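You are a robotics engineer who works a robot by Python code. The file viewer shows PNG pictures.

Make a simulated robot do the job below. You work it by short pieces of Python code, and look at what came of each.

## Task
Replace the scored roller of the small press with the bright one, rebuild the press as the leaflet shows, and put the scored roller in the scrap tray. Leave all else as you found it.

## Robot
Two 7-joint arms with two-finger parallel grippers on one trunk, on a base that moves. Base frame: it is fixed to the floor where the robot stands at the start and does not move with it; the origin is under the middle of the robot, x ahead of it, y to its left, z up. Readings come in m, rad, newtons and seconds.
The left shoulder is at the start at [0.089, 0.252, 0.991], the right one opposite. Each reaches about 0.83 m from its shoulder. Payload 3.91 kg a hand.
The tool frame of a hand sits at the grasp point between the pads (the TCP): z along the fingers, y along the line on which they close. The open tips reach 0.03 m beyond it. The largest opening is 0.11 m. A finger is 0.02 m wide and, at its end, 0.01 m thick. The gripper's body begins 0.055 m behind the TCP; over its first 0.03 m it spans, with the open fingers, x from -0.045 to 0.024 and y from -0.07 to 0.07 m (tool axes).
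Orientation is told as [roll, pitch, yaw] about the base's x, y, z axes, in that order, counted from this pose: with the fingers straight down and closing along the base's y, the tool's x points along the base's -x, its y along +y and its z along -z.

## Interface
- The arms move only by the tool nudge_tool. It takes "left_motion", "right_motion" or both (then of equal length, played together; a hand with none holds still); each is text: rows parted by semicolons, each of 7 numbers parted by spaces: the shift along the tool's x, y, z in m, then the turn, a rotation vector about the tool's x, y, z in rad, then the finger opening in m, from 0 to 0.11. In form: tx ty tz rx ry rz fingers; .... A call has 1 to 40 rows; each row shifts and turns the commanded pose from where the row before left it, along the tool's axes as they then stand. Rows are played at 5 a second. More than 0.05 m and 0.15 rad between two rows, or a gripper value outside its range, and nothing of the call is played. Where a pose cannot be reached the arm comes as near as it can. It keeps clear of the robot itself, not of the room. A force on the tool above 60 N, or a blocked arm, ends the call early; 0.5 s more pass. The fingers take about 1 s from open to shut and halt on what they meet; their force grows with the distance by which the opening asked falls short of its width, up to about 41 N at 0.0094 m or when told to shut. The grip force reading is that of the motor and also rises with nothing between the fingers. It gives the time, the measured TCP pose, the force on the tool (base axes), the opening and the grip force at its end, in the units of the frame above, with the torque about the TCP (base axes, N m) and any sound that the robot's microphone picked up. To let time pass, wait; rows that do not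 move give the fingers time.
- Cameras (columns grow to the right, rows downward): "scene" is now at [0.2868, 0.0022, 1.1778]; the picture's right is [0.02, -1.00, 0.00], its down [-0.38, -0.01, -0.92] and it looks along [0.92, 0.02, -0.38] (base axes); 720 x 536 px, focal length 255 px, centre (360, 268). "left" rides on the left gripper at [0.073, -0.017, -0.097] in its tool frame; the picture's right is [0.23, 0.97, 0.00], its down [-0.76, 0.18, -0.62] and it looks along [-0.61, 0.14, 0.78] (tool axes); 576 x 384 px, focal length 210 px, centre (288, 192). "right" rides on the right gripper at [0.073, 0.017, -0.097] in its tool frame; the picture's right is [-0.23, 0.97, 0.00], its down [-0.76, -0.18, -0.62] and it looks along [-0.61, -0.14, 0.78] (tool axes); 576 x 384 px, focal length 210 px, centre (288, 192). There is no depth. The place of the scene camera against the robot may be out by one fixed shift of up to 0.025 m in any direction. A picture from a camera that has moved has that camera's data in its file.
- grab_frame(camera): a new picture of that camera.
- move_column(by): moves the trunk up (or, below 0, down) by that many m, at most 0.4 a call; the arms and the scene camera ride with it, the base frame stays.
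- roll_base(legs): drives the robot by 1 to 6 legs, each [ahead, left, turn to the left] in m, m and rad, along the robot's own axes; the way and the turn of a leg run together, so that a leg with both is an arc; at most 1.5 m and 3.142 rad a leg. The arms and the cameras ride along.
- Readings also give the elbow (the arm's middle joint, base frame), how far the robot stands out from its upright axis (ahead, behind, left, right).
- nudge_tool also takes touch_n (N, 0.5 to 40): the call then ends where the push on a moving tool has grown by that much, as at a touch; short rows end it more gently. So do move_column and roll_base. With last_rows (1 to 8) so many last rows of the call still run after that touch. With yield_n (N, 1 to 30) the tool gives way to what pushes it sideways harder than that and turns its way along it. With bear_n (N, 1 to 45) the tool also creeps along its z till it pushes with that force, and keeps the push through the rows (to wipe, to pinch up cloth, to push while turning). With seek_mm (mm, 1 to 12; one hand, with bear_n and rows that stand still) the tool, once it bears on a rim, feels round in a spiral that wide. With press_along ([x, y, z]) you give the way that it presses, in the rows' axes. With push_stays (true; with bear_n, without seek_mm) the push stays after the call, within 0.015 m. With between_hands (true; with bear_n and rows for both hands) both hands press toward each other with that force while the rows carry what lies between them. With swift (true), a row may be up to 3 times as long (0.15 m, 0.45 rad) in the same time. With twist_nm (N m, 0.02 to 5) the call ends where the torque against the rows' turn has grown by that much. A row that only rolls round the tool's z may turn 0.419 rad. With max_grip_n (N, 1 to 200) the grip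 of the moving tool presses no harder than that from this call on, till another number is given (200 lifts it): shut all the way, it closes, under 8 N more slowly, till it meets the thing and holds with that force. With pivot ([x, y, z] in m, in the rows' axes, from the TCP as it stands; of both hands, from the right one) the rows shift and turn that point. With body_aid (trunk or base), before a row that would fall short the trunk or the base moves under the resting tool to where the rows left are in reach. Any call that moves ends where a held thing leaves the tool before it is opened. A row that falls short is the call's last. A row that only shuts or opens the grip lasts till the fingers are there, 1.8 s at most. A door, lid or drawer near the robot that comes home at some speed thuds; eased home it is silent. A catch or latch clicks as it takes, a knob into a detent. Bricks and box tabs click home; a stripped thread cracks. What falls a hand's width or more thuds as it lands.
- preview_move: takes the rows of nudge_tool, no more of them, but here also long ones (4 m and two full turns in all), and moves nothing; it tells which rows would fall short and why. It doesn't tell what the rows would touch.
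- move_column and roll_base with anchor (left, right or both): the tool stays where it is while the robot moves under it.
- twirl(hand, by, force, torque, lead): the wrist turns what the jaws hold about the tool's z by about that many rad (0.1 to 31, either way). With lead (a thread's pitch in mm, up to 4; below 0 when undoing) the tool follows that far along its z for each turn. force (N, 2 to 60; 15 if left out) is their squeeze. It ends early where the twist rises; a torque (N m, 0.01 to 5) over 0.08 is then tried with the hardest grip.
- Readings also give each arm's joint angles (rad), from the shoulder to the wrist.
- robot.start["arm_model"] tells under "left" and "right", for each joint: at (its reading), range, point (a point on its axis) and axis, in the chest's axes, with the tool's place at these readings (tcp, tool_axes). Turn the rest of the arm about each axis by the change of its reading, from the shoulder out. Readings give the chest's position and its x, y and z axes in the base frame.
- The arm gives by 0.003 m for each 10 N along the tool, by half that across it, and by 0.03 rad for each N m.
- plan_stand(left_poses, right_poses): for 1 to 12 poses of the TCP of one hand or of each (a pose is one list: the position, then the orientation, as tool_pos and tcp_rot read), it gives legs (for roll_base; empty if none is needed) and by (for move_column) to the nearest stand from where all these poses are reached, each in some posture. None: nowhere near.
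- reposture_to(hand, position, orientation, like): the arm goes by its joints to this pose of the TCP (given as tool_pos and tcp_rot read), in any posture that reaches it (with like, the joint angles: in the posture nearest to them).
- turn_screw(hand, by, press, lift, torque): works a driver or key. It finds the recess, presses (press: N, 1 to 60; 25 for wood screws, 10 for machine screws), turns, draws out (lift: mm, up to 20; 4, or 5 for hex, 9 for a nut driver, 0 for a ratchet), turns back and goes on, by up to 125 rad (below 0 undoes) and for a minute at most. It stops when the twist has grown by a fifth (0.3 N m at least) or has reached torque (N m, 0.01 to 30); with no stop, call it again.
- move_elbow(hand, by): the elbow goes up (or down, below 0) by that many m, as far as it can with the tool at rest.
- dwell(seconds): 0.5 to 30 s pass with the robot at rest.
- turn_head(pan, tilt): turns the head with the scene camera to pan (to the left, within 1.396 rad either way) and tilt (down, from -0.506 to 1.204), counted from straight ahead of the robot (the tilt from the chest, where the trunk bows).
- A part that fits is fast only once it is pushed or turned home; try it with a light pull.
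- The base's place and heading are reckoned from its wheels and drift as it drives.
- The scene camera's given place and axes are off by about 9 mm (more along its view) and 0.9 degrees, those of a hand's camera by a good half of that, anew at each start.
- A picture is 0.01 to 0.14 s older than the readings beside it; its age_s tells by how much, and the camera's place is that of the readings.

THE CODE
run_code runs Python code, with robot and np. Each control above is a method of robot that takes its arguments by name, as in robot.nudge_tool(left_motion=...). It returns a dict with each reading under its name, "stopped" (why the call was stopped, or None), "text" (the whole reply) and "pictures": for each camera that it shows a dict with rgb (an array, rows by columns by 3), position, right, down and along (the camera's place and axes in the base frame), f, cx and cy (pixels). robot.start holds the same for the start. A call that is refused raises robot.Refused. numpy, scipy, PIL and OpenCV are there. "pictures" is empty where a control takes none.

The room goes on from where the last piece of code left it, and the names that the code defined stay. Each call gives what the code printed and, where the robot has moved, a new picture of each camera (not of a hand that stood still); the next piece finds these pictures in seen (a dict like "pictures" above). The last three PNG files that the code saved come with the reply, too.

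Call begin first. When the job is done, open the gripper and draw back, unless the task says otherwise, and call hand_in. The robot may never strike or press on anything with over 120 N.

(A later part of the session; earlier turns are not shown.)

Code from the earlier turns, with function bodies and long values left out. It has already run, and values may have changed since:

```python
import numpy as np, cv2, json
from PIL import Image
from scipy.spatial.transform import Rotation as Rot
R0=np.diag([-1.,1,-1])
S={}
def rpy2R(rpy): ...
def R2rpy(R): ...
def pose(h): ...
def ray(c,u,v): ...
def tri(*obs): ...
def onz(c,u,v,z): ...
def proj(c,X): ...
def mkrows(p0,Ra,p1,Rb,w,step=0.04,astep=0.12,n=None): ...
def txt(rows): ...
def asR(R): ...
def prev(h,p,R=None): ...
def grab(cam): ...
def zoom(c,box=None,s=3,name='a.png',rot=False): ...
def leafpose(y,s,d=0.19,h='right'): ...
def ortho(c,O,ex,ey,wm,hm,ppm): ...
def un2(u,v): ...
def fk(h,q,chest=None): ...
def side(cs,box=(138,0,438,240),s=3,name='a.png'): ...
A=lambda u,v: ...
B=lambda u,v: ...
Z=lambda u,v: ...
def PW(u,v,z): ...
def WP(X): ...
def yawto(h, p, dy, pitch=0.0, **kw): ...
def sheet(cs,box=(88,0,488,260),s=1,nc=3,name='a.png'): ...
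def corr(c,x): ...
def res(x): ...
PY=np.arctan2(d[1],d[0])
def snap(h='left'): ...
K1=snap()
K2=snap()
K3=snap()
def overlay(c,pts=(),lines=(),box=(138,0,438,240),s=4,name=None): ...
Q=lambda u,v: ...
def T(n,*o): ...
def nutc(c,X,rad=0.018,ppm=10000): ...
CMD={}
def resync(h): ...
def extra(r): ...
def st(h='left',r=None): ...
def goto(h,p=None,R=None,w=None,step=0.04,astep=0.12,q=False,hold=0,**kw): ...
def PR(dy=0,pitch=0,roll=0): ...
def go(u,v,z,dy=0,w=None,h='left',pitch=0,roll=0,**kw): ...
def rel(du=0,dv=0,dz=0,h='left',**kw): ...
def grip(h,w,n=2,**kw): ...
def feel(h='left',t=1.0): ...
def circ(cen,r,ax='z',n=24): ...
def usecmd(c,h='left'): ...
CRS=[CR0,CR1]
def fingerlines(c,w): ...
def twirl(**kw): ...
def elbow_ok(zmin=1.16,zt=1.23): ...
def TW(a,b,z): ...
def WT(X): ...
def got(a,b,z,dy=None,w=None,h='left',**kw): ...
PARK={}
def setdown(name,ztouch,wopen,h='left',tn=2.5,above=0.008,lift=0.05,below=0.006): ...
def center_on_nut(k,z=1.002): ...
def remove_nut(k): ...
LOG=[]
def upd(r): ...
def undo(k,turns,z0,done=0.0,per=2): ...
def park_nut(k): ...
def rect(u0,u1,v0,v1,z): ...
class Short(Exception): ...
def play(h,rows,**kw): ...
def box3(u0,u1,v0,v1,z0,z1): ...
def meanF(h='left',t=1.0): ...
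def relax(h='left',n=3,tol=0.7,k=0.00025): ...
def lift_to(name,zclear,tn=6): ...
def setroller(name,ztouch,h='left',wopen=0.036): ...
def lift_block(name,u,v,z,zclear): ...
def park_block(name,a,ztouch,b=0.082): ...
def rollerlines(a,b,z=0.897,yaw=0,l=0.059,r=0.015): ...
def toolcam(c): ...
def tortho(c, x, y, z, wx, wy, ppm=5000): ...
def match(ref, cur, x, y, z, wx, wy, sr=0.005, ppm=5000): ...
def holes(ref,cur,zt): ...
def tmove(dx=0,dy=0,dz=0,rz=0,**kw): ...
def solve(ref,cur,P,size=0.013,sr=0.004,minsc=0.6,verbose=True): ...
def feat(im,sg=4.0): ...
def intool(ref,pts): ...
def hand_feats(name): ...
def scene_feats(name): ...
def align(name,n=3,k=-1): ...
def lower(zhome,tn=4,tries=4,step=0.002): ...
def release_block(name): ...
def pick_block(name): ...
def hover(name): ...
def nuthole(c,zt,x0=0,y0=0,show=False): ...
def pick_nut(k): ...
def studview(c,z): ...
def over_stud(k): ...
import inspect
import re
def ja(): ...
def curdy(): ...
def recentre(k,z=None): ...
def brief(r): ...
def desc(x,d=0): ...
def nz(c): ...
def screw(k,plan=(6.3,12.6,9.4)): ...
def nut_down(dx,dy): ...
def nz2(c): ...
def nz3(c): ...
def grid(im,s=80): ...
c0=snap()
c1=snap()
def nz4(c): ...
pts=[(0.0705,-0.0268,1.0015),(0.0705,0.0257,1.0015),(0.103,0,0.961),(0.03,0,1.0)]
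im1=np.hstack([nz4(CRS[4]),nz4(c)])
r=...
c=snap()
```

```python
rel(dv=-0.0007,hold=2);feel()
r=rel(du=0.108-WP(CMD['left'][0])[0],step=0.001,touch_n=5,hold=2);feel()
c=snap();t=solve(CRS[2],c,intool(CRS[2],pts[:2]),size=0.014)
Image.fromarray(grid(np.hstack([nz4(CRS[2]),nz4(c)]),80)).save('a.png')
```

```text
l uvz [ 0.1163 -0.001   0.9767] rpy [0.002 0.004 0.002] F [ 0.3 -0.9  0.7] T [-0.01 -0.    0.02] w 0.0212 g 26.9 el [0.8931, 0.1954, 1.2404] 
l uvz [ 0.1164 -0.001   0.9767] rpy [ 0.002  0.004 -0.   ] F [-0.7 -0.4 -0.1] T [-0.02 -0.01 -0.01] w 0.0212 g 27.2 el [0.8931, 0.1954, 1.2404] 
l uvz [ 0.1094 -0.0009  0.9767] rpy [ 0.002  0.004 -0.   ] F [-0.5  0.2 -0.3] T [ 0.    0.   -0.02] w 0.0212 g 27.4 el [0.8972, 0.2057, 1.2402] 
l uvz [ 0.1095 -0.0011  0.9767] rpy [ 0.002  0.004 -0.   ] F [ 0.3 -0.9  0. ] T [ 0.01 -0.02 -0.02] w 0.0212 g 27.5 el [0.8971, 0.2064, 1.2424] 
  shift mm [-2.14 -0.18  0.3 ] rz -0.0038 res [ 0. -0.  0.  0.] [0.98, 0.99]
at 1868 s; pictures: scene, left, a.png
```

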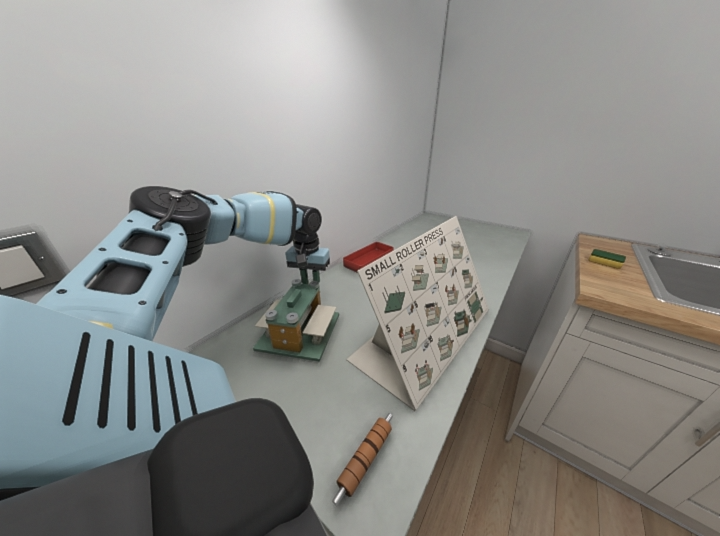

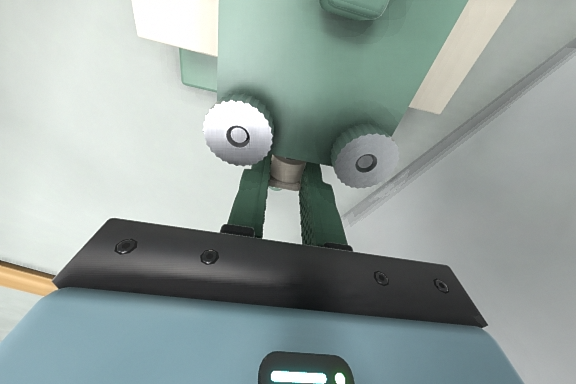

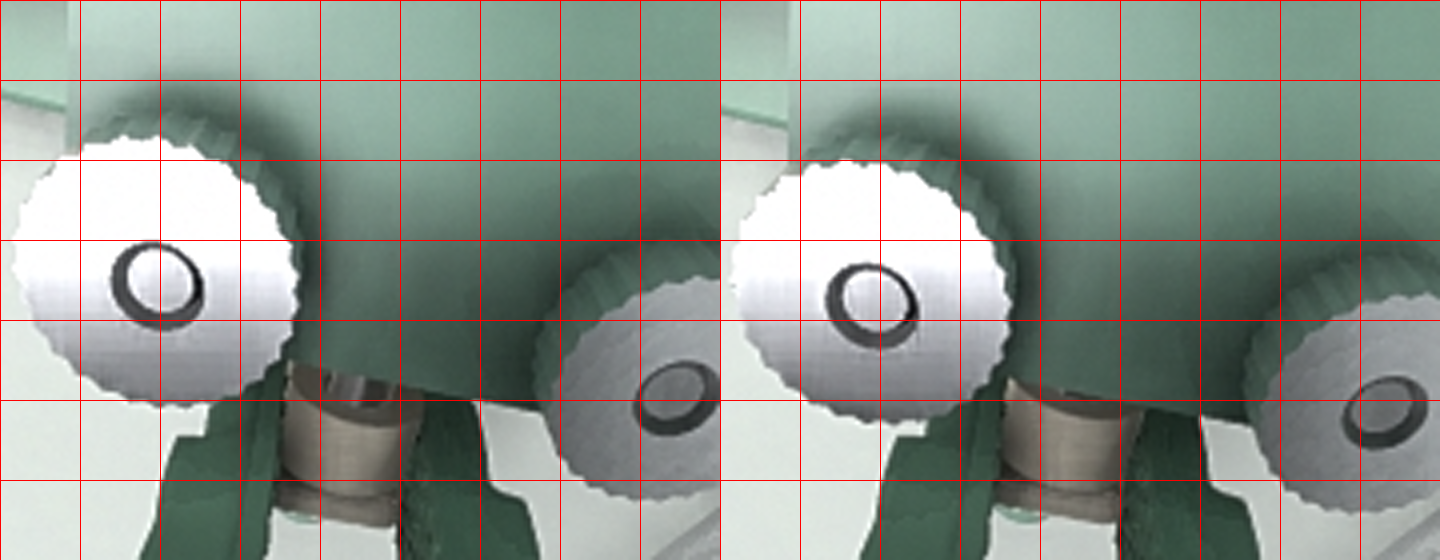

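```python
for i in range(10):
    r=rel(du=-0.001,hold=3)
    F=Rot.from_euler('z',-PY).apply(S['left_ft_force']);print('   ',WP(CMD['left'][0]),brief(r)[1:])
    if F[0]>7 or 'click' in r['text']: break
feel()
c=snap();t=solve(CRS[0],c,intool(CRS[0],pts[:2]),size=0.014)
Image.fromarray(grid(np.hstack([nz4(CRS[0]),nz4(c)]),80)).save('a.png')
```

```text
l uvz [ 0.1072 -0.0005  0.976 ] rpy [ 0.002  0.004 -0.   ] F [-0.4  0.3  0.1] T [-0.01  0.02  0.01] w 0.0212 g 26.5 el [0.8987, 0.2084, 1.2447] 
    [ 0.107  -0.0007  0.9761] ['stops so far: 2, the hardest at 73 N']
l uvz [ 0.1073 -0.0007  0.9748] rpy [ 0.002  0.004 -0.   ] F [0.6 1.3 0.3] T [ 0.01  0.01 -0.04] w 0.0212 g 27.1 el [0.8976, 0.2081, 1.2442] 
    [ 0.106  -0.0007  0.9761] ['stops so far: 2, the hardest at 73 N']
l uvz [0.1069 0.0004 0.9773] rpy [ 0.002  0.004 -0.   ] F [ 0.4 -0.3  0.3] T [-0.03 -0.02  0.  ] w 0.0212 g 26.6 el [0.8996, 0.2108, 1.2419] 
    [ 0.105  -0.0007  0.9761] ['stops so far: 2, the hardest at 73 N']
l uvz [0.1065 0.0002 0.9772] rpy [ 0.002  0.004 -0.   ] F [ 2.1 -0.  -0.9] T [ 0.01 -0.06  0.01] w 0.0212 g 27.2 el [0.9001, 0.2087, 1.2431] 
    [ 0.104  -0.0007  0.9761] ['stops so far: 2, the hardest at 73 N']
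l uvz [ 0.1053 -0.0001  0.9747] rpy [ 0.002  0.004 -0.   ] F [ 2.6 -0.3  0.3] T [ 0.02 -0.03 -0.01] w 0.0212 g 27.6 el [0.9001, 0.2087, 1.2431] 
    [ 0.103  -0.0007  0.9761] ['stops so far: 2, the hardest at 73 N']
l uvz [ 0.1038 -0.0013  0.9764] rpy [ 0.002  0.004 -0.   ] F [ 1.9  0.5 -0.1] T [ 0.02 -0.02  0.01] w 0.0212 g 27.0 el [0.8977, 0.2139, 1.2416] 
    [ 0.102  -0.0007  0.9761] ['stops so far: 2, the hardest at 73 N']
l uvz [ 0.1036 -0.0013  0.9767] rpy [ 0.     0.004 -0.   ] F [ 6.9 -0.8  0. ] T [-0.02  0.13  0.01] w 0.0212 g 26.7 el [0.8977, 0.2139, 1.2416] heard: snap
    [ 0.101  -0.0007  0.9761] ['heard: snap', 'stops so far: 2, the hardest at 73 N']
l uvz [ 0.1036 -0.0013  0.9767] rpy [ 0.     0.004 -0.   ] F [10.2 -0.5  0.3] T [ 0.    0.07 -0.04] w 0.0212 g 27.0 el [0.9002, 0.2129, 1.2416] 
    [ 0.1    -0.0007  0.9761] ['stops so far: 2, the hardest at 73 N']
l uvz [ 0.1035 -0.0014  0.9767] rpy [-0.     0.002 -0.   ] F [10.2 -0.2 -0.5] T [0.02 0.05 0.02] w 0.0212 g 27.1 el [0.9002, 0.2129, 1.2416] 
  shift mm [0.56 0.29 0.  ] rz -0.0057 res [ 0. -0.  0. -0.] [0.98, 0.99]
at 1876 s; pictures: scene, left, a.png
```

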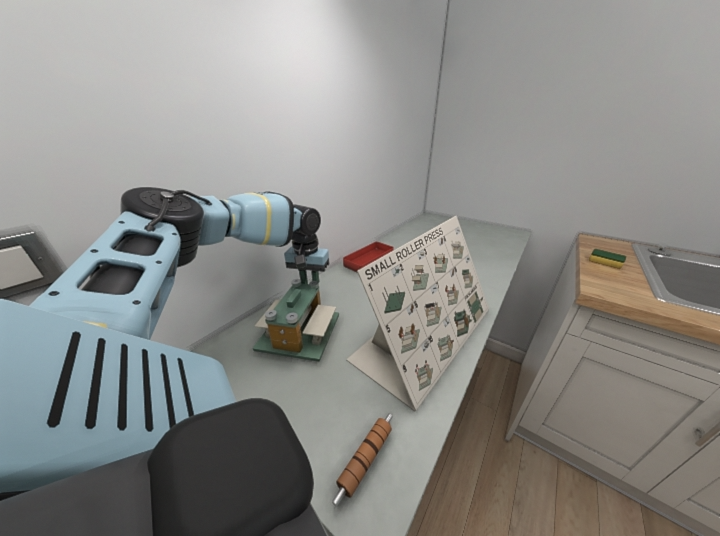

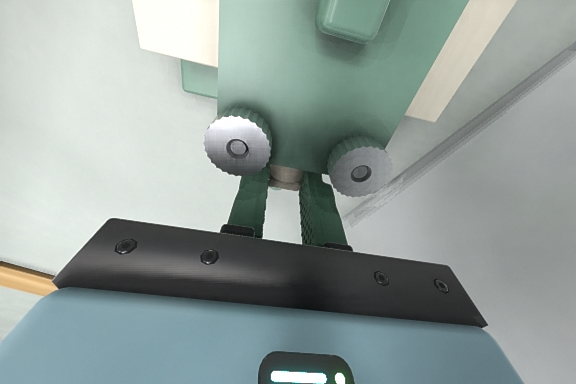

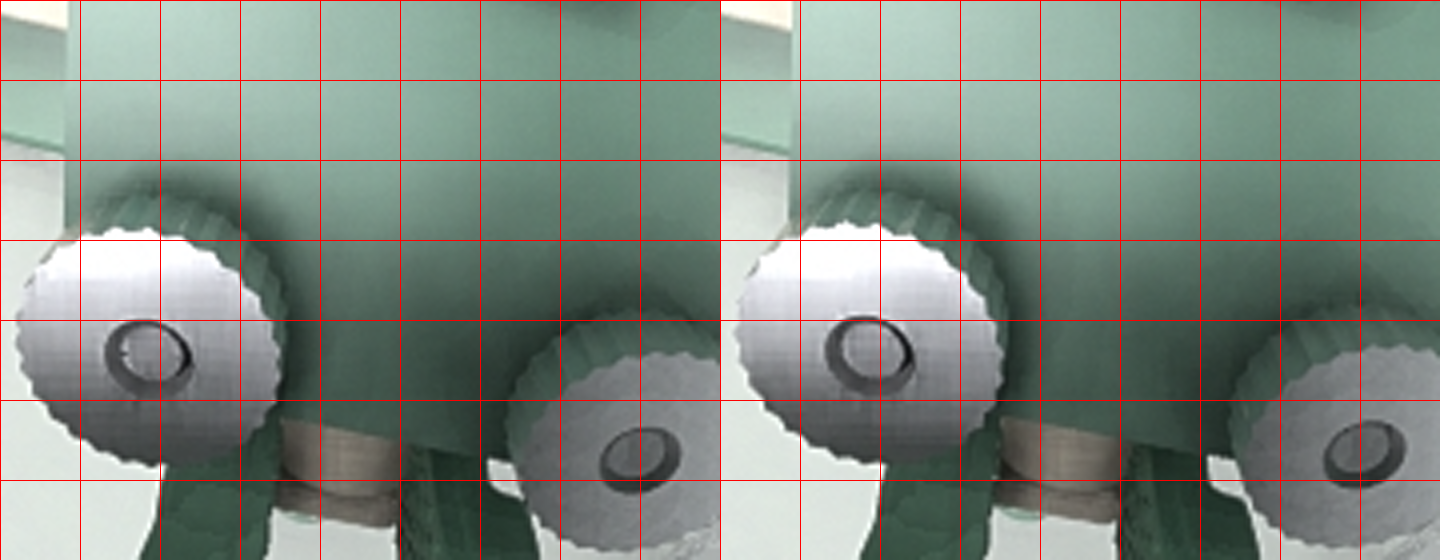

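```python
for du in (0.001,0.001,0.0008,0.0006,0.0006,0.0005):
    r=rel(du=du,hold=3);F=Rot.from_euler('z',-PY).apply(S['left_ft_force'])
    if F[0]<-2.3 or 'heard' in r['text']: break
F=feel();print(WP(CMD['left'][0]))
c=snap();t=solve(CRS[0],c,intool(CRS[0],pts[:2]),size=0.014)
```

```text
l uvz [ 0.1035 -0.0014  0.9767] rpy [-0.     0.002 -0.   ] F [ 5.8 -0.7 -0.3] T [-0.01 -0.01  0.02] w 0.0212 g 27.1 el [0.9002, 0.2129, 1.2416] 
l uvz [ 0.1035 -0.0014  0.9767] rpy [ 0.002  0.004 -0.   ] F [0.7 0.8 2.3] T [-0.02 -0.03  0.  ] w 0.0212 g 27.4 el [0.8969, 0.2115, 1.2418] 
l uvz [ 0.1036 -0.0013  0.9767] rpy [ 0.002  0.004 -0.   ] F [-2.5 -0.6 -0.1] T [-0.01 -0.01  0.03] w 0.0212 g 27.5 el [0.8969, 0.2115, 1.2418] 
l uvz [ 0.1036 -0.0013  0.9767] rpy [ 0.002  0.004 -0.   ] F [-3.1 -0.6  0.6] T [-0.03 -0.03  0.02] w 0.0212 g 26.7 el [0.8969, 0.2115, 1.2418] 
[ 0.1028 -0.0007  0.9761]
  shift mm [ 0.89  0.38 -0.15] rz -0.0076 res [ 0. -0.  0. -0.] [0.97, 0.99]
at 1881 s; pictures: scene
```

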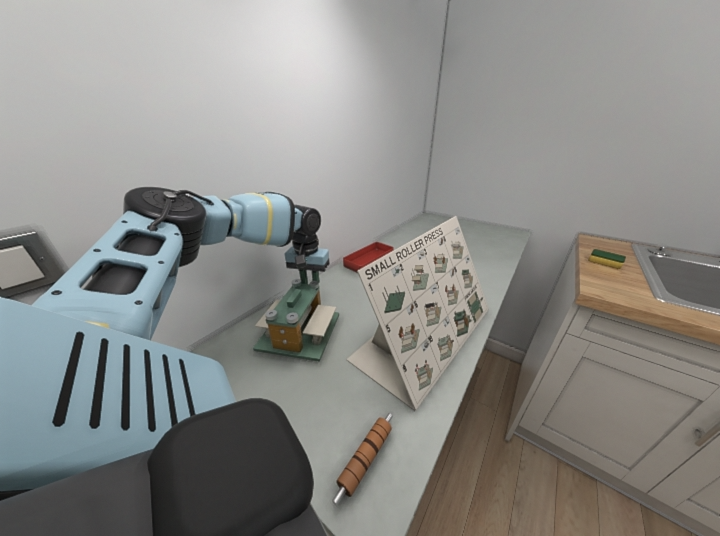

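```python
rel(du=-0.0007,hold=2,q=True)
grip('left',0.038,4)
rel(du=0.003,dz=0.01,step=0.003,touch_n=4,q=True)
r=rel(dz=0.08,step=0.01,touch_n=4,hold=1)
for K in (K1,K2,K3):
    print(WP(K['tp']),Rot.from_matrix(Rot.from_euler('z',-PY).as_matrix()@K['tR']@R0.T).as_euler('xyz').round(3))
print(ja())
```

```text
l uvz [ 0.1037 -0.0014  0.9767] rpy [ 0.002  0.004 -0.   ] F [-0.3  0.1  0. ] T [-0.02  0.02  0.  ] w 0.0384 g 0.1 el [0.8969, 0.2115, 1.2418] 
l uvz [ 0.1069 -0.002   1.0658] rpy [ 0.002  0.004 -0.   ] F [-0.2  0.2  0.6] T [-0.01 -0.   -0.01] w 0.0384 g 0.1 el [0.8958, 0.2199, 1.2731] 
[ 0.1218 -0.0001  1.0298] [ 0.004 -0.002 -3.141]
[0.12   0.0008 1.0405] [ 0.005 -0.002 -1.571]
[ 0.1302 -0.0369  1.0265] [ 0.066 -0.312  1.528]
[-0.375  1.923  0.536  1.075  1.909 -1.497  0.412]
at 1887 s; pictures: scene, left
```

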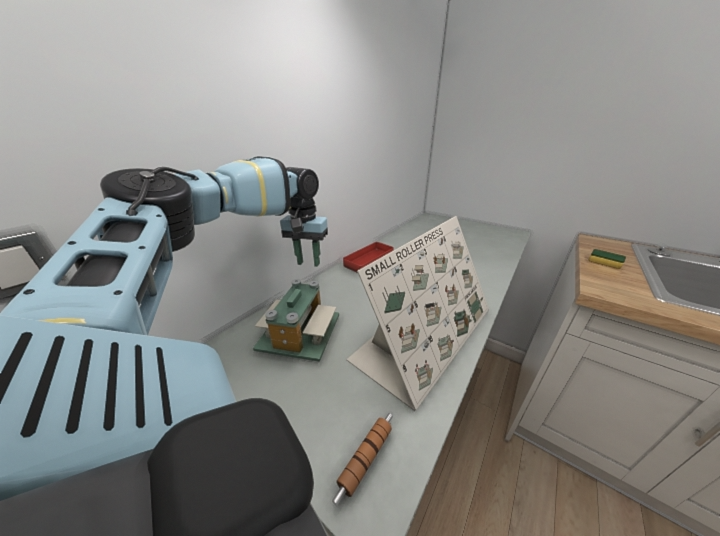

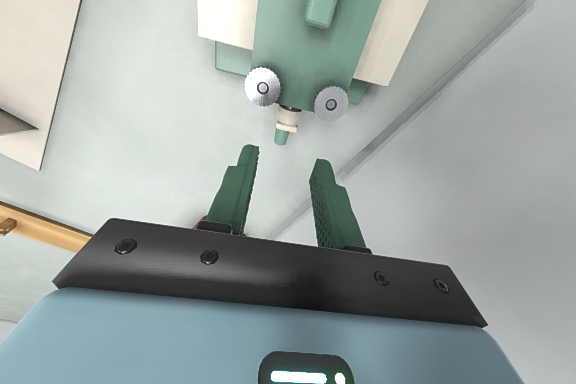

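```python
go(0.12,0.0008,1.06,-1.571,w=0.04,q=True,touch_n=5)
go(0.12,0.0008,1.0405,-1.571,hold=2,touch_n=4);k2=snap()
go(0.1218,0,1.0405,-2.4,q=True,touch_n=5)
go(0.1218,0,1.0298,-3.13,hold=2,touch_n=4);k1=snap()
go(0.12,0,1.06,-1.6,q=True,touch_n=5)
go(0.12,0,1.06,0,q=True,touch_n=5)
go(0.135,-0.04,1.06,1.528,q=True,touch_n=5)
go(0.135,-0.05,1.035,1.528,pitch=-0.312,roll=0.066,hold=2,touch_n=4,step=0.01);k3=snap()
def cr(c,x,y,w=240,h=200): return cv2.resize(c['rgb'][y:y+h,x:x+w],(w*2+120,int(h*(2+120/w))),interpolation=cv2.INTER_CUBIC)
Image.fromarray(np.vstack([np.hstack([cr(K1,170,60),cr(K2,100,20),cr(K3,250,10,300,250)[:500,:600]]),np.hstack([cr(k1,170,60),cr(k2,100,20),cr(k3,250,10,300,250)[:500,:600]])])).save('a.png')
```

```text
l uvz [0.1211 0.0018 1.0412] rpy [-0.005  0.003 -1.572] F [-0.6  0.1  0.3] T [0.01 0.   0.01] w 0.0405 g 0.0 el [0.8887, 0.2028, 1.2543] 
l uvz [0.1227 0.0005 1.0295] rpy [ 0.002  0.003 -3.128] F [-0.   0.7  0.3] T [-0.01  0.01  0.02] w 0.0405 g 0.0 el [0.8947, 0.1996, 1.2464] 
l uvz [ 0.1359 -0.0514  1.0363] rpy [ 0.067 -0.309  1.525] F [ 0.2 -0.1 -0.1] T [-0.02 -0.02  0.01] w 0.0405 g 0.0 el [0.8113, 0.1216, 1.278]
at 1908 s; pictures: scene, left, a.png
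```

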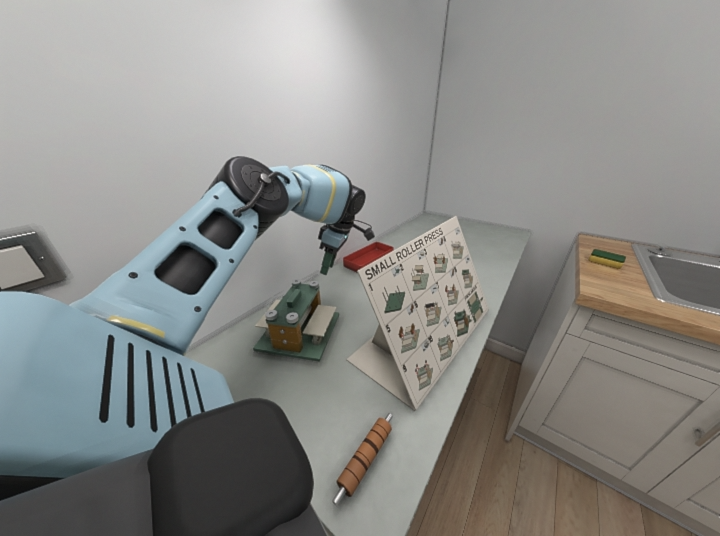

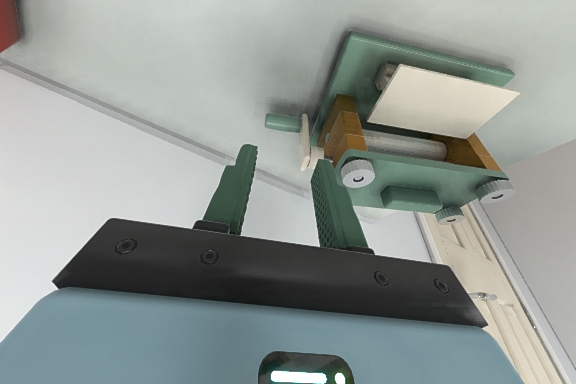

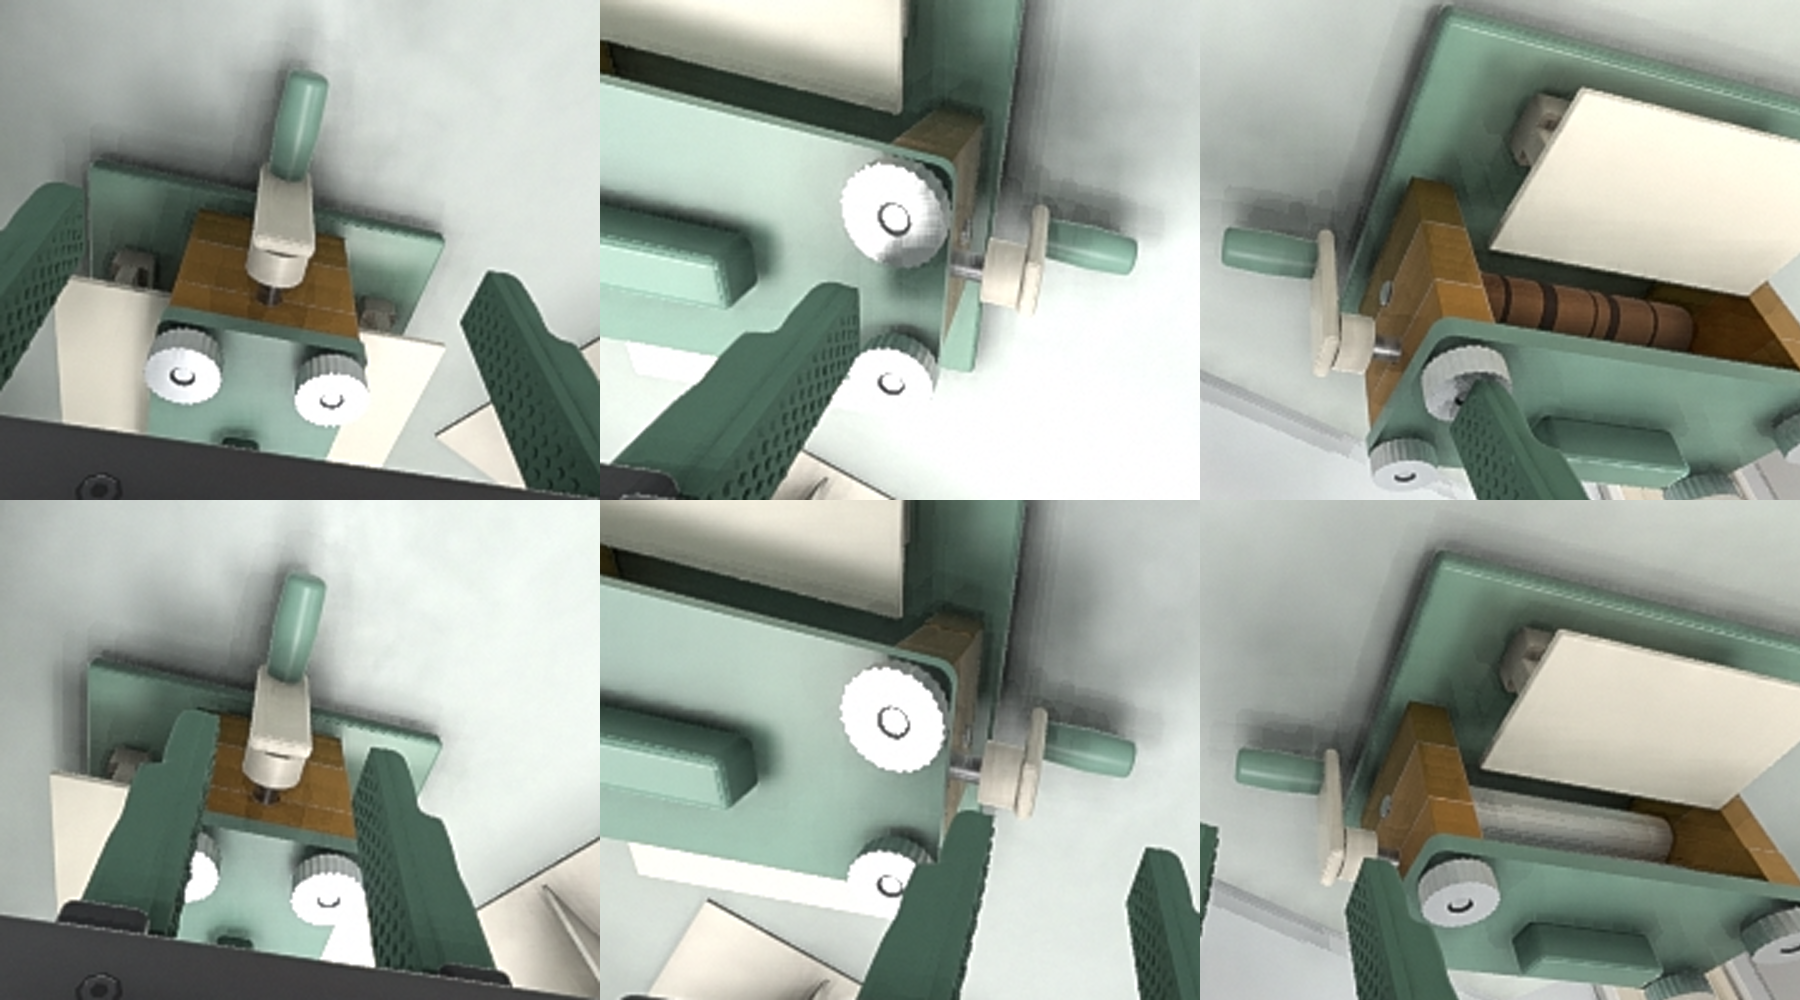

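```python
go(0.12,-0.02,1.10,0.8,q=True,touch_n=5)
go(0.05,0.0,1.13,0,q=True,touch_n=5)
r=upd(robot.move_column(by=0.055));resync('left');resync('right');st('left',r)
HD=-1.747
def RB(a,l,z):
    x,y,h=base();return np.array([x+a*np.cos(h)-l*np.sin(h),y+a*np.sin(h)+l*np.cos(h),z])
def base(): return eval(re.findall(r'robot x, y, heading: (\[.*?\])',LOG[-1])[0])
print(base(),RB(0.36,0.2,1.2),pose('right'))
Rl=Rot.from_euler('z',HD+0.2).as_matrix()@R0
prev('left',RB(0.36,0.22,1.2),Rl)
ims=[]
for pan,tilt in((-1.39,0.6),(-0.6,0.6),(0.2,0.6)):
    upd(robot.turn_head(pan=pan,tilt=tilt));ims.append(grab('scene'))
Image.fromarray(np.hstack([c['rgb'] for c in ims])).save('a.png')
print([ (np.round(c['position'],3)) for c in ims])
```

```text
l uvz [ 0.0519 -0.0014  1.1837] rpy [ 0.002  0.004 -0.002] F [ 0.7 -0.3 -0.4] T [-0.   -0.02  0.  ] w 0.0405 g 0.1 el [0.9039, 0.2737, 1.364] 
[0.3717, 0.4702, -1.747] [0.5055 0.0807 1.2   ] (array([0.1991, 0.1392, 1.144 ]), array([[-0.0857,  0.9963, -0.0022],
       [ 0.9963,  0.0857,  0.0018],
       [ 0.002 , -0.002 , -1.    ]]))
every row is in reach
[array([0.251, 0.443, 1.43 ]), array([0.287, 0.359, 1.43 ]), array([0.373, 0.324, 1.43 ])]
at 1922 s; pictures: scene, right, left
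```

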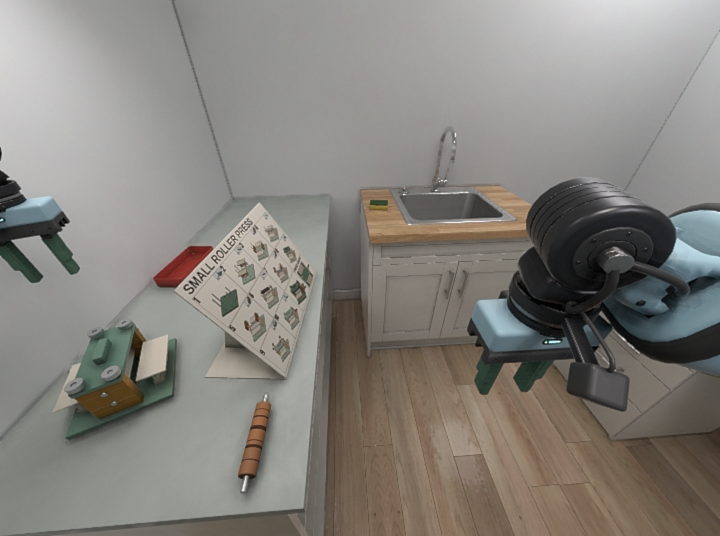

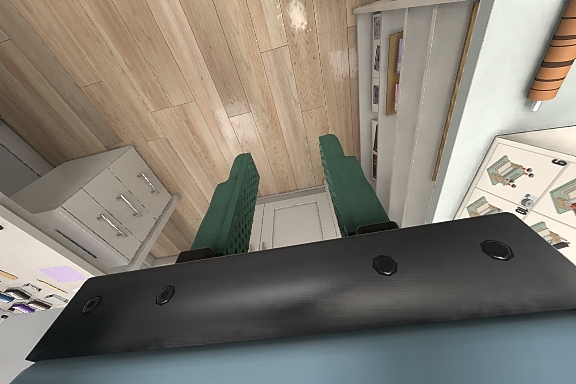

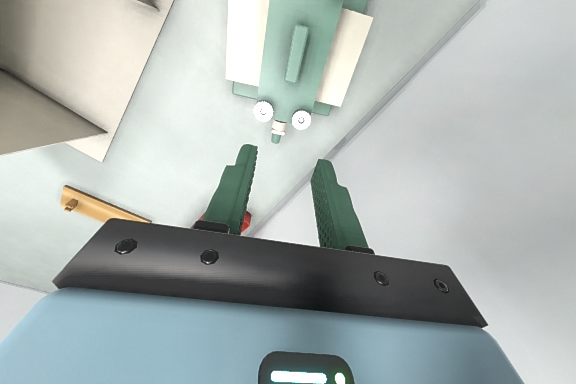

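```python
Image.fromarray(np.hstack([c['rgb'] for c in ims[:2]])).save('a.png')
SC=ims[2]
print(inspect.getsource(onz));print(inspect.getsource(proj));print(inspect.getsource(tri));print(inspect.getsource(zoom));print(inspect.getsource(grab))
for n,px,z in[('counter FL',(369,238),0.9),('counter FR',(530,231),0.9),('counter foot L',(368,355),0),('counter foot R',(470,343),0),('table corner',(303,512),0.882),('table far',(330,195),0.882),('cab foot',(612,438),0),('cab foot2',(718,430),0),('leaf',(283,378),0.882),('leaf',(205,377),0.882),('rollerA',(244,490),0.897),('rollerB',(266,395),0.897)]:
    print(n,np.round(onz(SC,px,z),3))
Image.fromarray(np.hstack([cv2.resize(K2['rgb'][150:290,390:540],(750,700),interpolation=cv2.INTER_CUBIC),cv2.resize(k2['rgb'][150:290,390:540],(750,700),interpolation=cv2.INTER_CUBIC)])).save('b.png')
```

```text
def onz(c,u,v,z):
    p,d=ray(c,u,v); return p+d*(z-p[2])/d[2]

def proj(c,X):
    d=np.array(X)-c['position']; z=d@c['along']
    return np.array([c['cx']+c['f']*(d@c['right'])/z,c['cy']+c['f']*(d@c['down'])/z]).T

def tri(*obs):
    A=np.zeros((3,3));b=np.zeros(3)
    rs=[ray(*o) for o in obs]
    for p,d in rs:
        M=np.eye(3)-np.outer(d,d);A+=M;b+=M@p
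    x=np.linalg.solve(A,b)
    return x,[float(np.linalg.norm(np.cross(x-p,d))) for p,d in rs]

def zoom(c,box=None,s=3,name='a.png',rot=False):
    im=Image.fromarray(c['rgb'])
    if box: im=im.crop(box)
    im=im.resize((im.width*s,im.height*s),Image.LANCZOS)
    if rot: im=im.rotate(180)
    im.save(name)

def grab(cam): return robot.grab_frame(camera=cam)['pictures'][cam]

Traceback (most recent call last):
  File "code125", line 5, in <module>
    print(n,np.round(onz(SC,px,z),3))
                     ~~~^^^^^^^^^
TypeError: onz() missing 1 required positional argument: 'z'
at 1922 s; pictures: a.png
```

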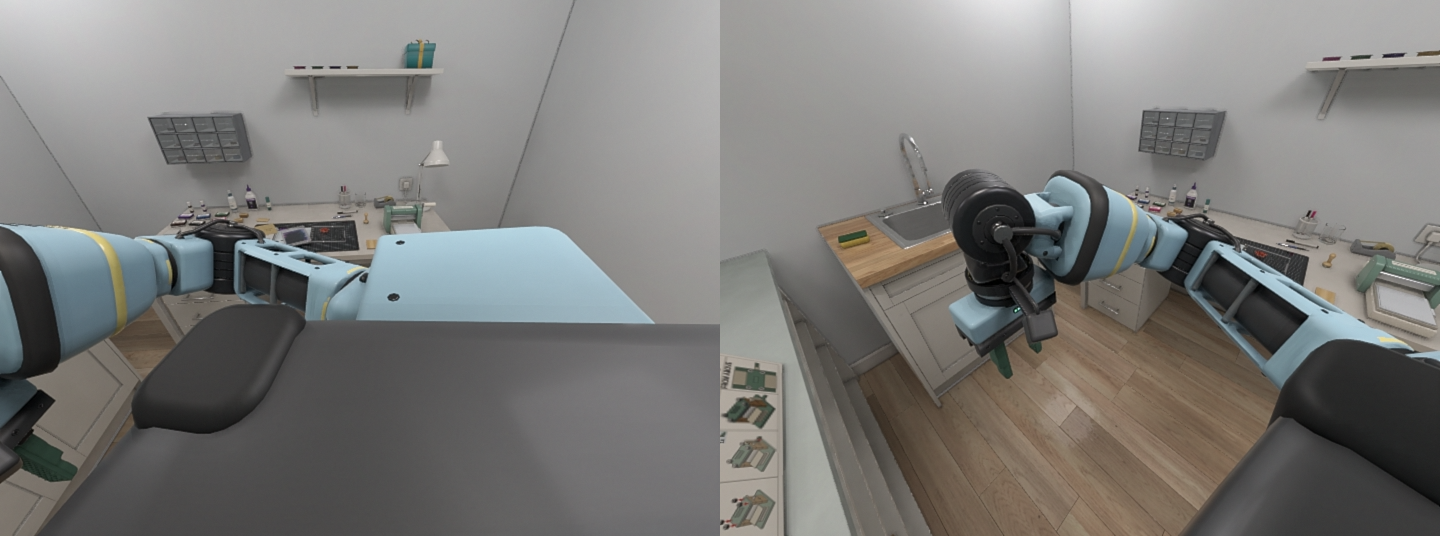

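```python
for n,px,z in[('counter FL',(369,238),0.9),('counter FR',(530,231),0.9),('counter foot L',(368,355),0),('counter foot R',(470,343),0),('table corner',(303,512),0.882),('table far',(330,195),0.882),('cab foot',(612,438),0),('cab foot2',(718,430),0),('leaf',(283,378),0.882),('leaf',(205,377),0.882),('rollerA',(244,490),0.897),('rollerB',(266,395),0.897)]:
    print(n,np.round(onz(SC,*px,z),3))
print('desk',np.round(onz(ims[0],300,258,0.76),2),np.round(onz(ims[0],370,255,0.76),2),np.round(onz(ims[1],416,331,0.0),2))
for n,px in [('a',(1042-576,167)),('b',(1098-576,247)),('c',(1040-576,268)),('d',(982-576,198))]: print(n,np.round(onz(K2,*px,0.92),3))
print(desc(PARK['scored']))
Image.fromarray(np.hstack([cv2.resize(K2['rgb'][150:290,390:540],(750,700),interpolation=cv2.INTER_CUBIC),cv2.resize(k2['rgb'][150:290,390:540],(750,700),interpolation=cv2.INTER_CUBIC)])).save('b.png')
```

```text
counter FL [ 0.353 -0.686  0.9  ]
counter FR [-0.399 -0.771  0.9  ]
counter foot L [ 0.341 -0.745  0.   ]
counter foot R [-0.368 -0.857  0.   ]
table corner [0.466 0.211 0.882]
table far [ 0.601 -1.316  0.882]
cab foot [-0.883 -0.275  0.   ]
cab foot2 [-1.458 -0.323  0.   ]
leaf [ 0.56  -0.018  0.882]
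leaf [ 0.743 -0.018  0.882]
rollerA [0.565 0.189 0.897]
rollerB [0.58  0.031 0.897]
desk [-0.82  0.14  0.76] [-0.84  0.49  0.76] [-0.9  -0.26  0.  ]
a [ 1.08 -0.3   0.92]
b [ 1.087 -0.547  0.92 ]
c [ 0.993 -0.543  0.92 ]
d [ 1.004 -0.292  0.92 ]
[[0.5773, 0.1192, 0.9153], [[-0.0887, 0.9961, 0.0011], [0.9961, 0.0887, -0.0009], [-0.001, 0.001, -1.0]], 'pic@[-0.3371 -0.2128  1.0184]', 'pic@[-0.3368 -0.2135  1.0194]']
at 1922 s; pictures: b.png
```

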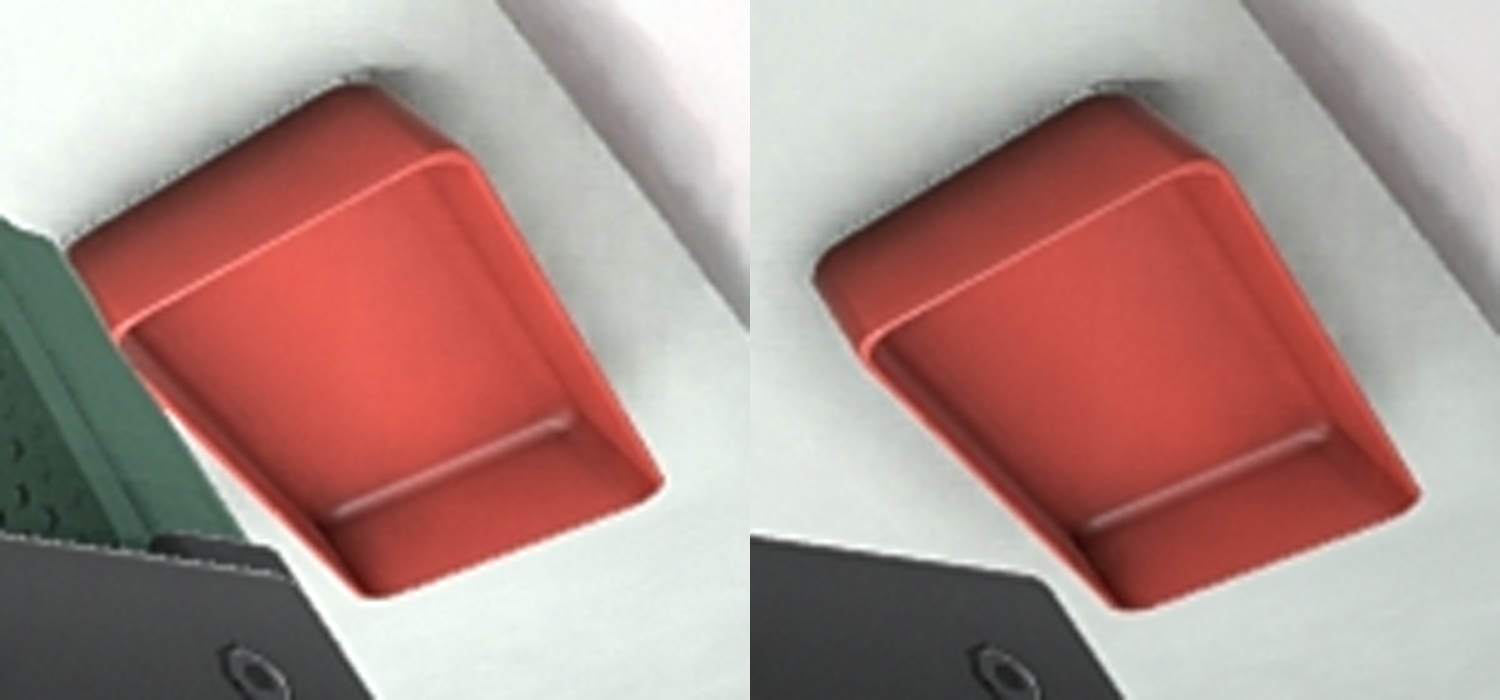

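```python
for px in[(485,182),(524.4,249.6),(464,272.6),(411.6,219.6)]: print(np.round(onz(k2,*px,0.917),3))
for px in[(463,167.6),(402.4,204)]: print(np.round(onz(k2,*px,0.882),3))
goto('left',PW(-0.05,-0.05,1.26),PR(-0.1),q=True,touch_n=6)
goto('left',RB(0.36,0.22,1.27),Rl,touch_n=6)
goto('right',RB(0.36,-0.14,1.25),touch_n=6)
upd(robot.turn_head(pan=0.3,tilt=0.6))
print([l for l in LOG[-1].split('\n') if 'stands' in l or 'elbow' in l or 'tool_pos' in l])
```

```text
[ 1.09  -0.346  0.917]
[ 1.089 -0.561  0.917]
[ 0.988 -0.562  0.917]
[ 0.989 -0.343  0.917]
[ 1.086 -0.341  0.882]
[ 0.99  -0.342  0.882]
l uvz [-0.2553 -0.2959  1.27  ] rpy [-0.003  0.    -0.506] F [0.  0.4 0.6] T [-0.01  0.01 -0.03] w 0.0405 g 0.1 el [0.7935, 0.2306, 1.4742] 
r uvz [-0.4862 -0.5699  1.2515] rpy [-0.002 -0.004 -0.442] F [-1.   0.3 -0.3] T [ 0.01  0.01 -0.02] w 0.0415 g 0.0 el [-0.0911, 0.2635, 1.3315] 
['left_tool_pos: [0.525, 0.0805, 1.2705]', 'left_elbow: [0.7944, 0.2309, 1.4726]', 'right_tool_pos: [0.1719, 0.1416, 1.2517]', 'right_elbow: [-0.0911, 0.2635, 1.3315]', 'stands out: [0.407, 0.28, 0.532, 0.493]']
at 1948 s; pictures: scene, right, left
```

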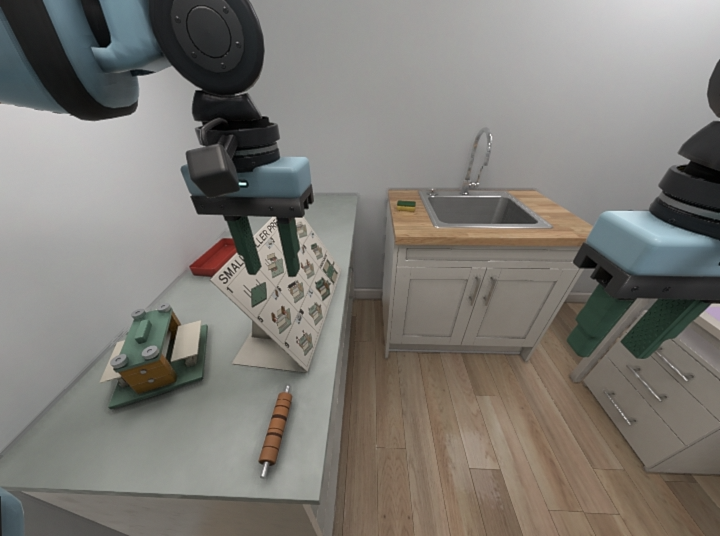

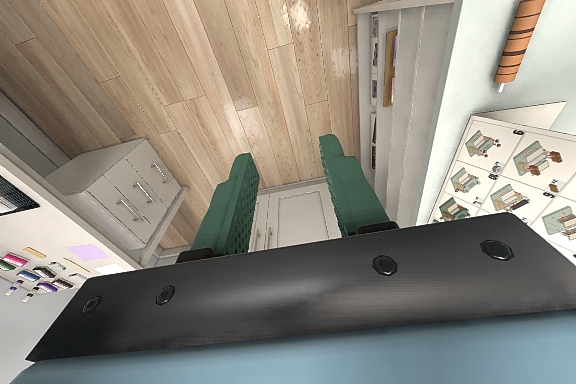

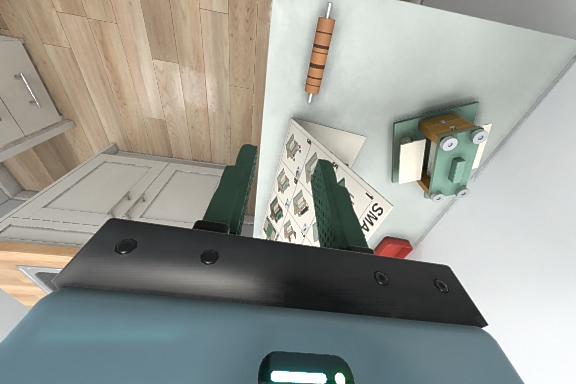

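```python
def base(): 
    for t in LOG[::-1]:
        m=re.findall(r'robot x, y, heading: (\[.*?\])',t)
        if m: return eval(m[0])
def drive(x=None,y=None,h=None,**kw):
    X,Y,H=base()
    if x is not None:
        d=Rot.from_euler('z',-H).apply([x-X,y-Y,0]);leg=[float(d[0]),float(d[1]),0]
    else: leg=[0,0,float(h-H)]
    r=upd(robot.roll_base(legs=[leg],**kw));resync('left');resync('right');print(base(),brief(r));return r
r=drive(0.12,0.53)
if not r['stopped']: r=drive(h=0)
if not r['stopped']: r=drive(0.15,0.32)
upd(robot.turn_head(pan=-0.3,tilt=0.7))
print([l for l in LOG[-1].split('\n') if 'stands' in l or 'elbow' in l or 'tool_pos' in l or 'rot' in l])
```

```text
[0.1151, 0.5345, -1.75] ['clock: 1950.8', 'stops so far: 2, the hardest at 73 N']
[0.1198, 0.5322, -0.017] ['clock: 1955.4', 'stops so far: 2, the hardest at 73 N']
[0.1459, 0.3209, -0.02] ['clock: 1957.7', 'stops so far: 2, the hardest at 73 N']
['left_tool_pos: [0.5081, 0.536, 1.2708]', 'left_tcp_rot: [-0.002, -0.002, 0.188]', 'left_elbow: [0.3171, 0.7752, 1.4722]', 'right_tool_pos: [0.5052, 0.1755, 1.2514]', 'right_tcp_rot: [-0.003, -0.004, 0.249]', 'right_elbow: [0.4295, -0.1037, 1.3305]', 'stands out: [0.407, 0.28, 0.532, 0.493]']
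at 1959 s; pictures: scene, right, left
```

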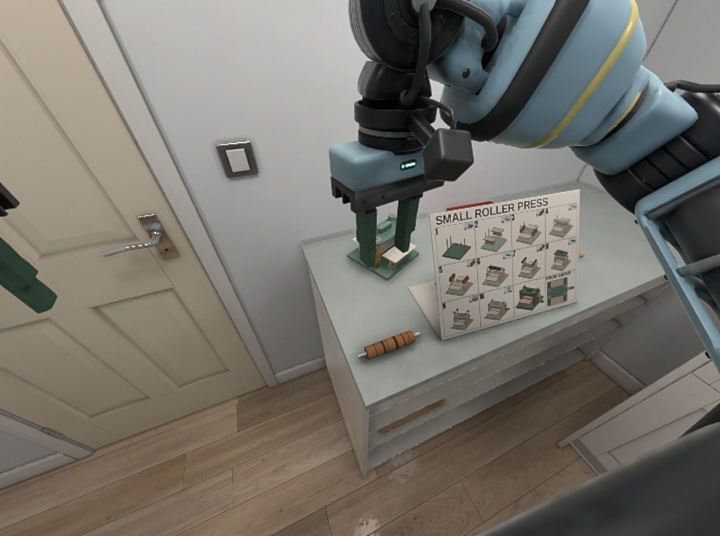

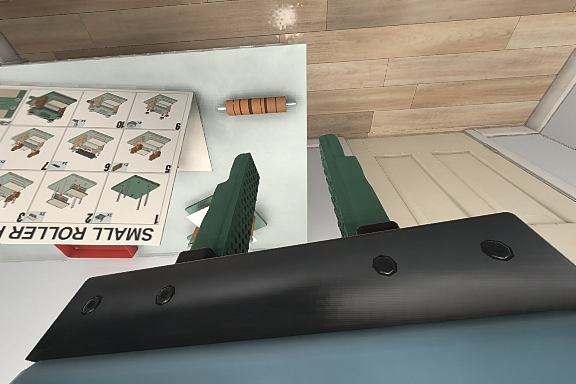

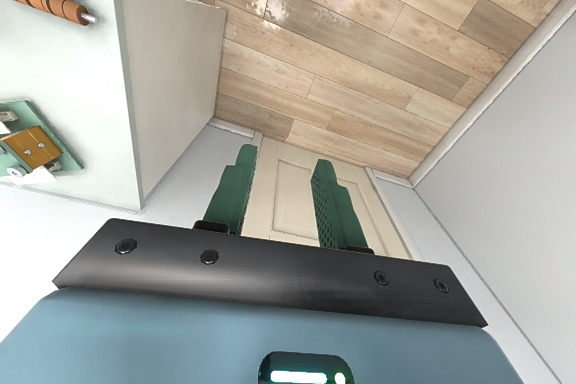

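```python
c=snap('right');A=onz(c,218,107,0.897);B=onz(c,296,104,0.897);print(A,B,(A+B)/2,np.linalg.norm(A-B),np.arctan2(*(B-A)[1::-1])-np.pi/2)
print('corner',onz(c,306,44,0.882))
s=seen['scene'];print(onz(s,359,356,0.897),onz(s,420,333,0.897),onz(s,366,406,0.882))
M=(A+B)/2
def RY(yaw,pitch=0,roll=0): return Rot.from_euler('xyz',[roll,pitch,yaw]).as_matrix()@R0
print(S['right_joint angles'] if 'right_joint angles' in S else re.findall(r'right_joint angles: (\[.*?\])',LOG[-1]))
prev('right',[M[0],M[1],1.05],RY(-np.pi/2+0.087))
prev('right',[M[0],M[1],0.917],RY(-np.pi/2+0.087))
prev('right',[M[0],M[1],0.917],RY(np.pi/2+0.087))
```

```text
[0.5674 0.0286 0.897 ] [0.5577 0.191  0.897 ] [0.5625 0.1098 0.897 ] 0.16266583550707445 0.059533852400767584
corner [0.4568 0.205  0.882 ]
[0.5794 0.192  0.897 ] [0.5919 0.0313 0.897 ] [0.4792 0.2099 0.882 ]
[1.988, 0.62, -1.264, 1.95, -1.201, 1.904, -1.984]
every row is in reach
every row is in reach
right hand would fall short: row 8, 9, 10, 11, 12 (row 8: joint 7 at its end (1 is at the shoulder); short by 0.019 m and 0.087 rad; another posture of the arm reaches the last pose; with body_aid the robot looks for a place from which the rows are in reach)
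at 1960 s; pictures: scene
```

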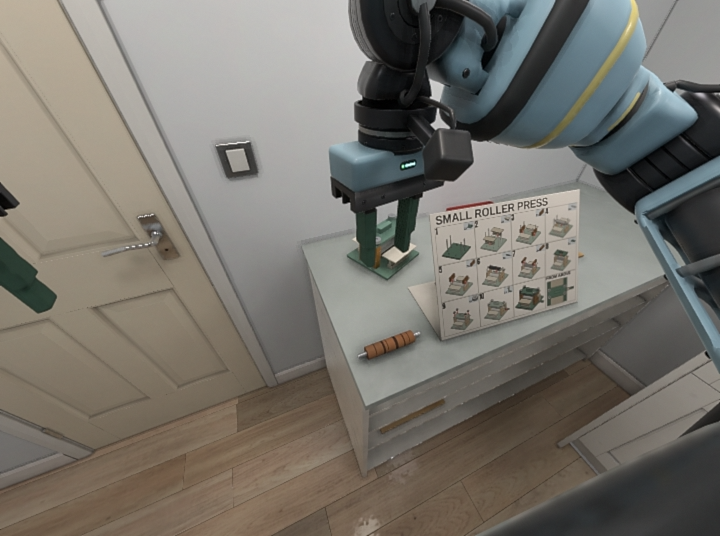

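```python
def sr(r=None): print('R',pose('right')[0].round(4),S['right_tcp_rot'],'F',S['right_ft_force'],'T',S['right_torque'],'w',S['right_gripper_width'],'g',S['right_grip_force'],'el',S['right_elbow'],(r['stopped'] or '') if r else '')
RR=RY(-np.pi/2+0.087)
r=goto('right',[0.55,0.12,1.2],RR,w=0.06,q=True,touch_n=6);sr(r)
r=goto('right',[0.572,0.11,1.02],RR,q=True,touch_n=5,step=0.02,hold=2);sr(r)
c=snap('right');zoom(c,(170,40,410,240),4)
```

```text
R [0.55   0.1222 1.2005] [0.001, -0.006, -1.483] F [0.3, 0.2, -0.4] T [0.01, -0.01, -0.02] w 0.0593 g 0.1 el [0.3961, -0.1419, 1.3485] 
R [0.5735 0.1103 1.0201] [0.003, 0.002, -1.482] F [-0.4, 0.4, 0.2] T [-0.02, 0.01, -0.01] w 0.0593 g 0.1 el [0.4115, -0.1472, 1.2695]
at 1972 s; pictures: scene, right, a.png
```

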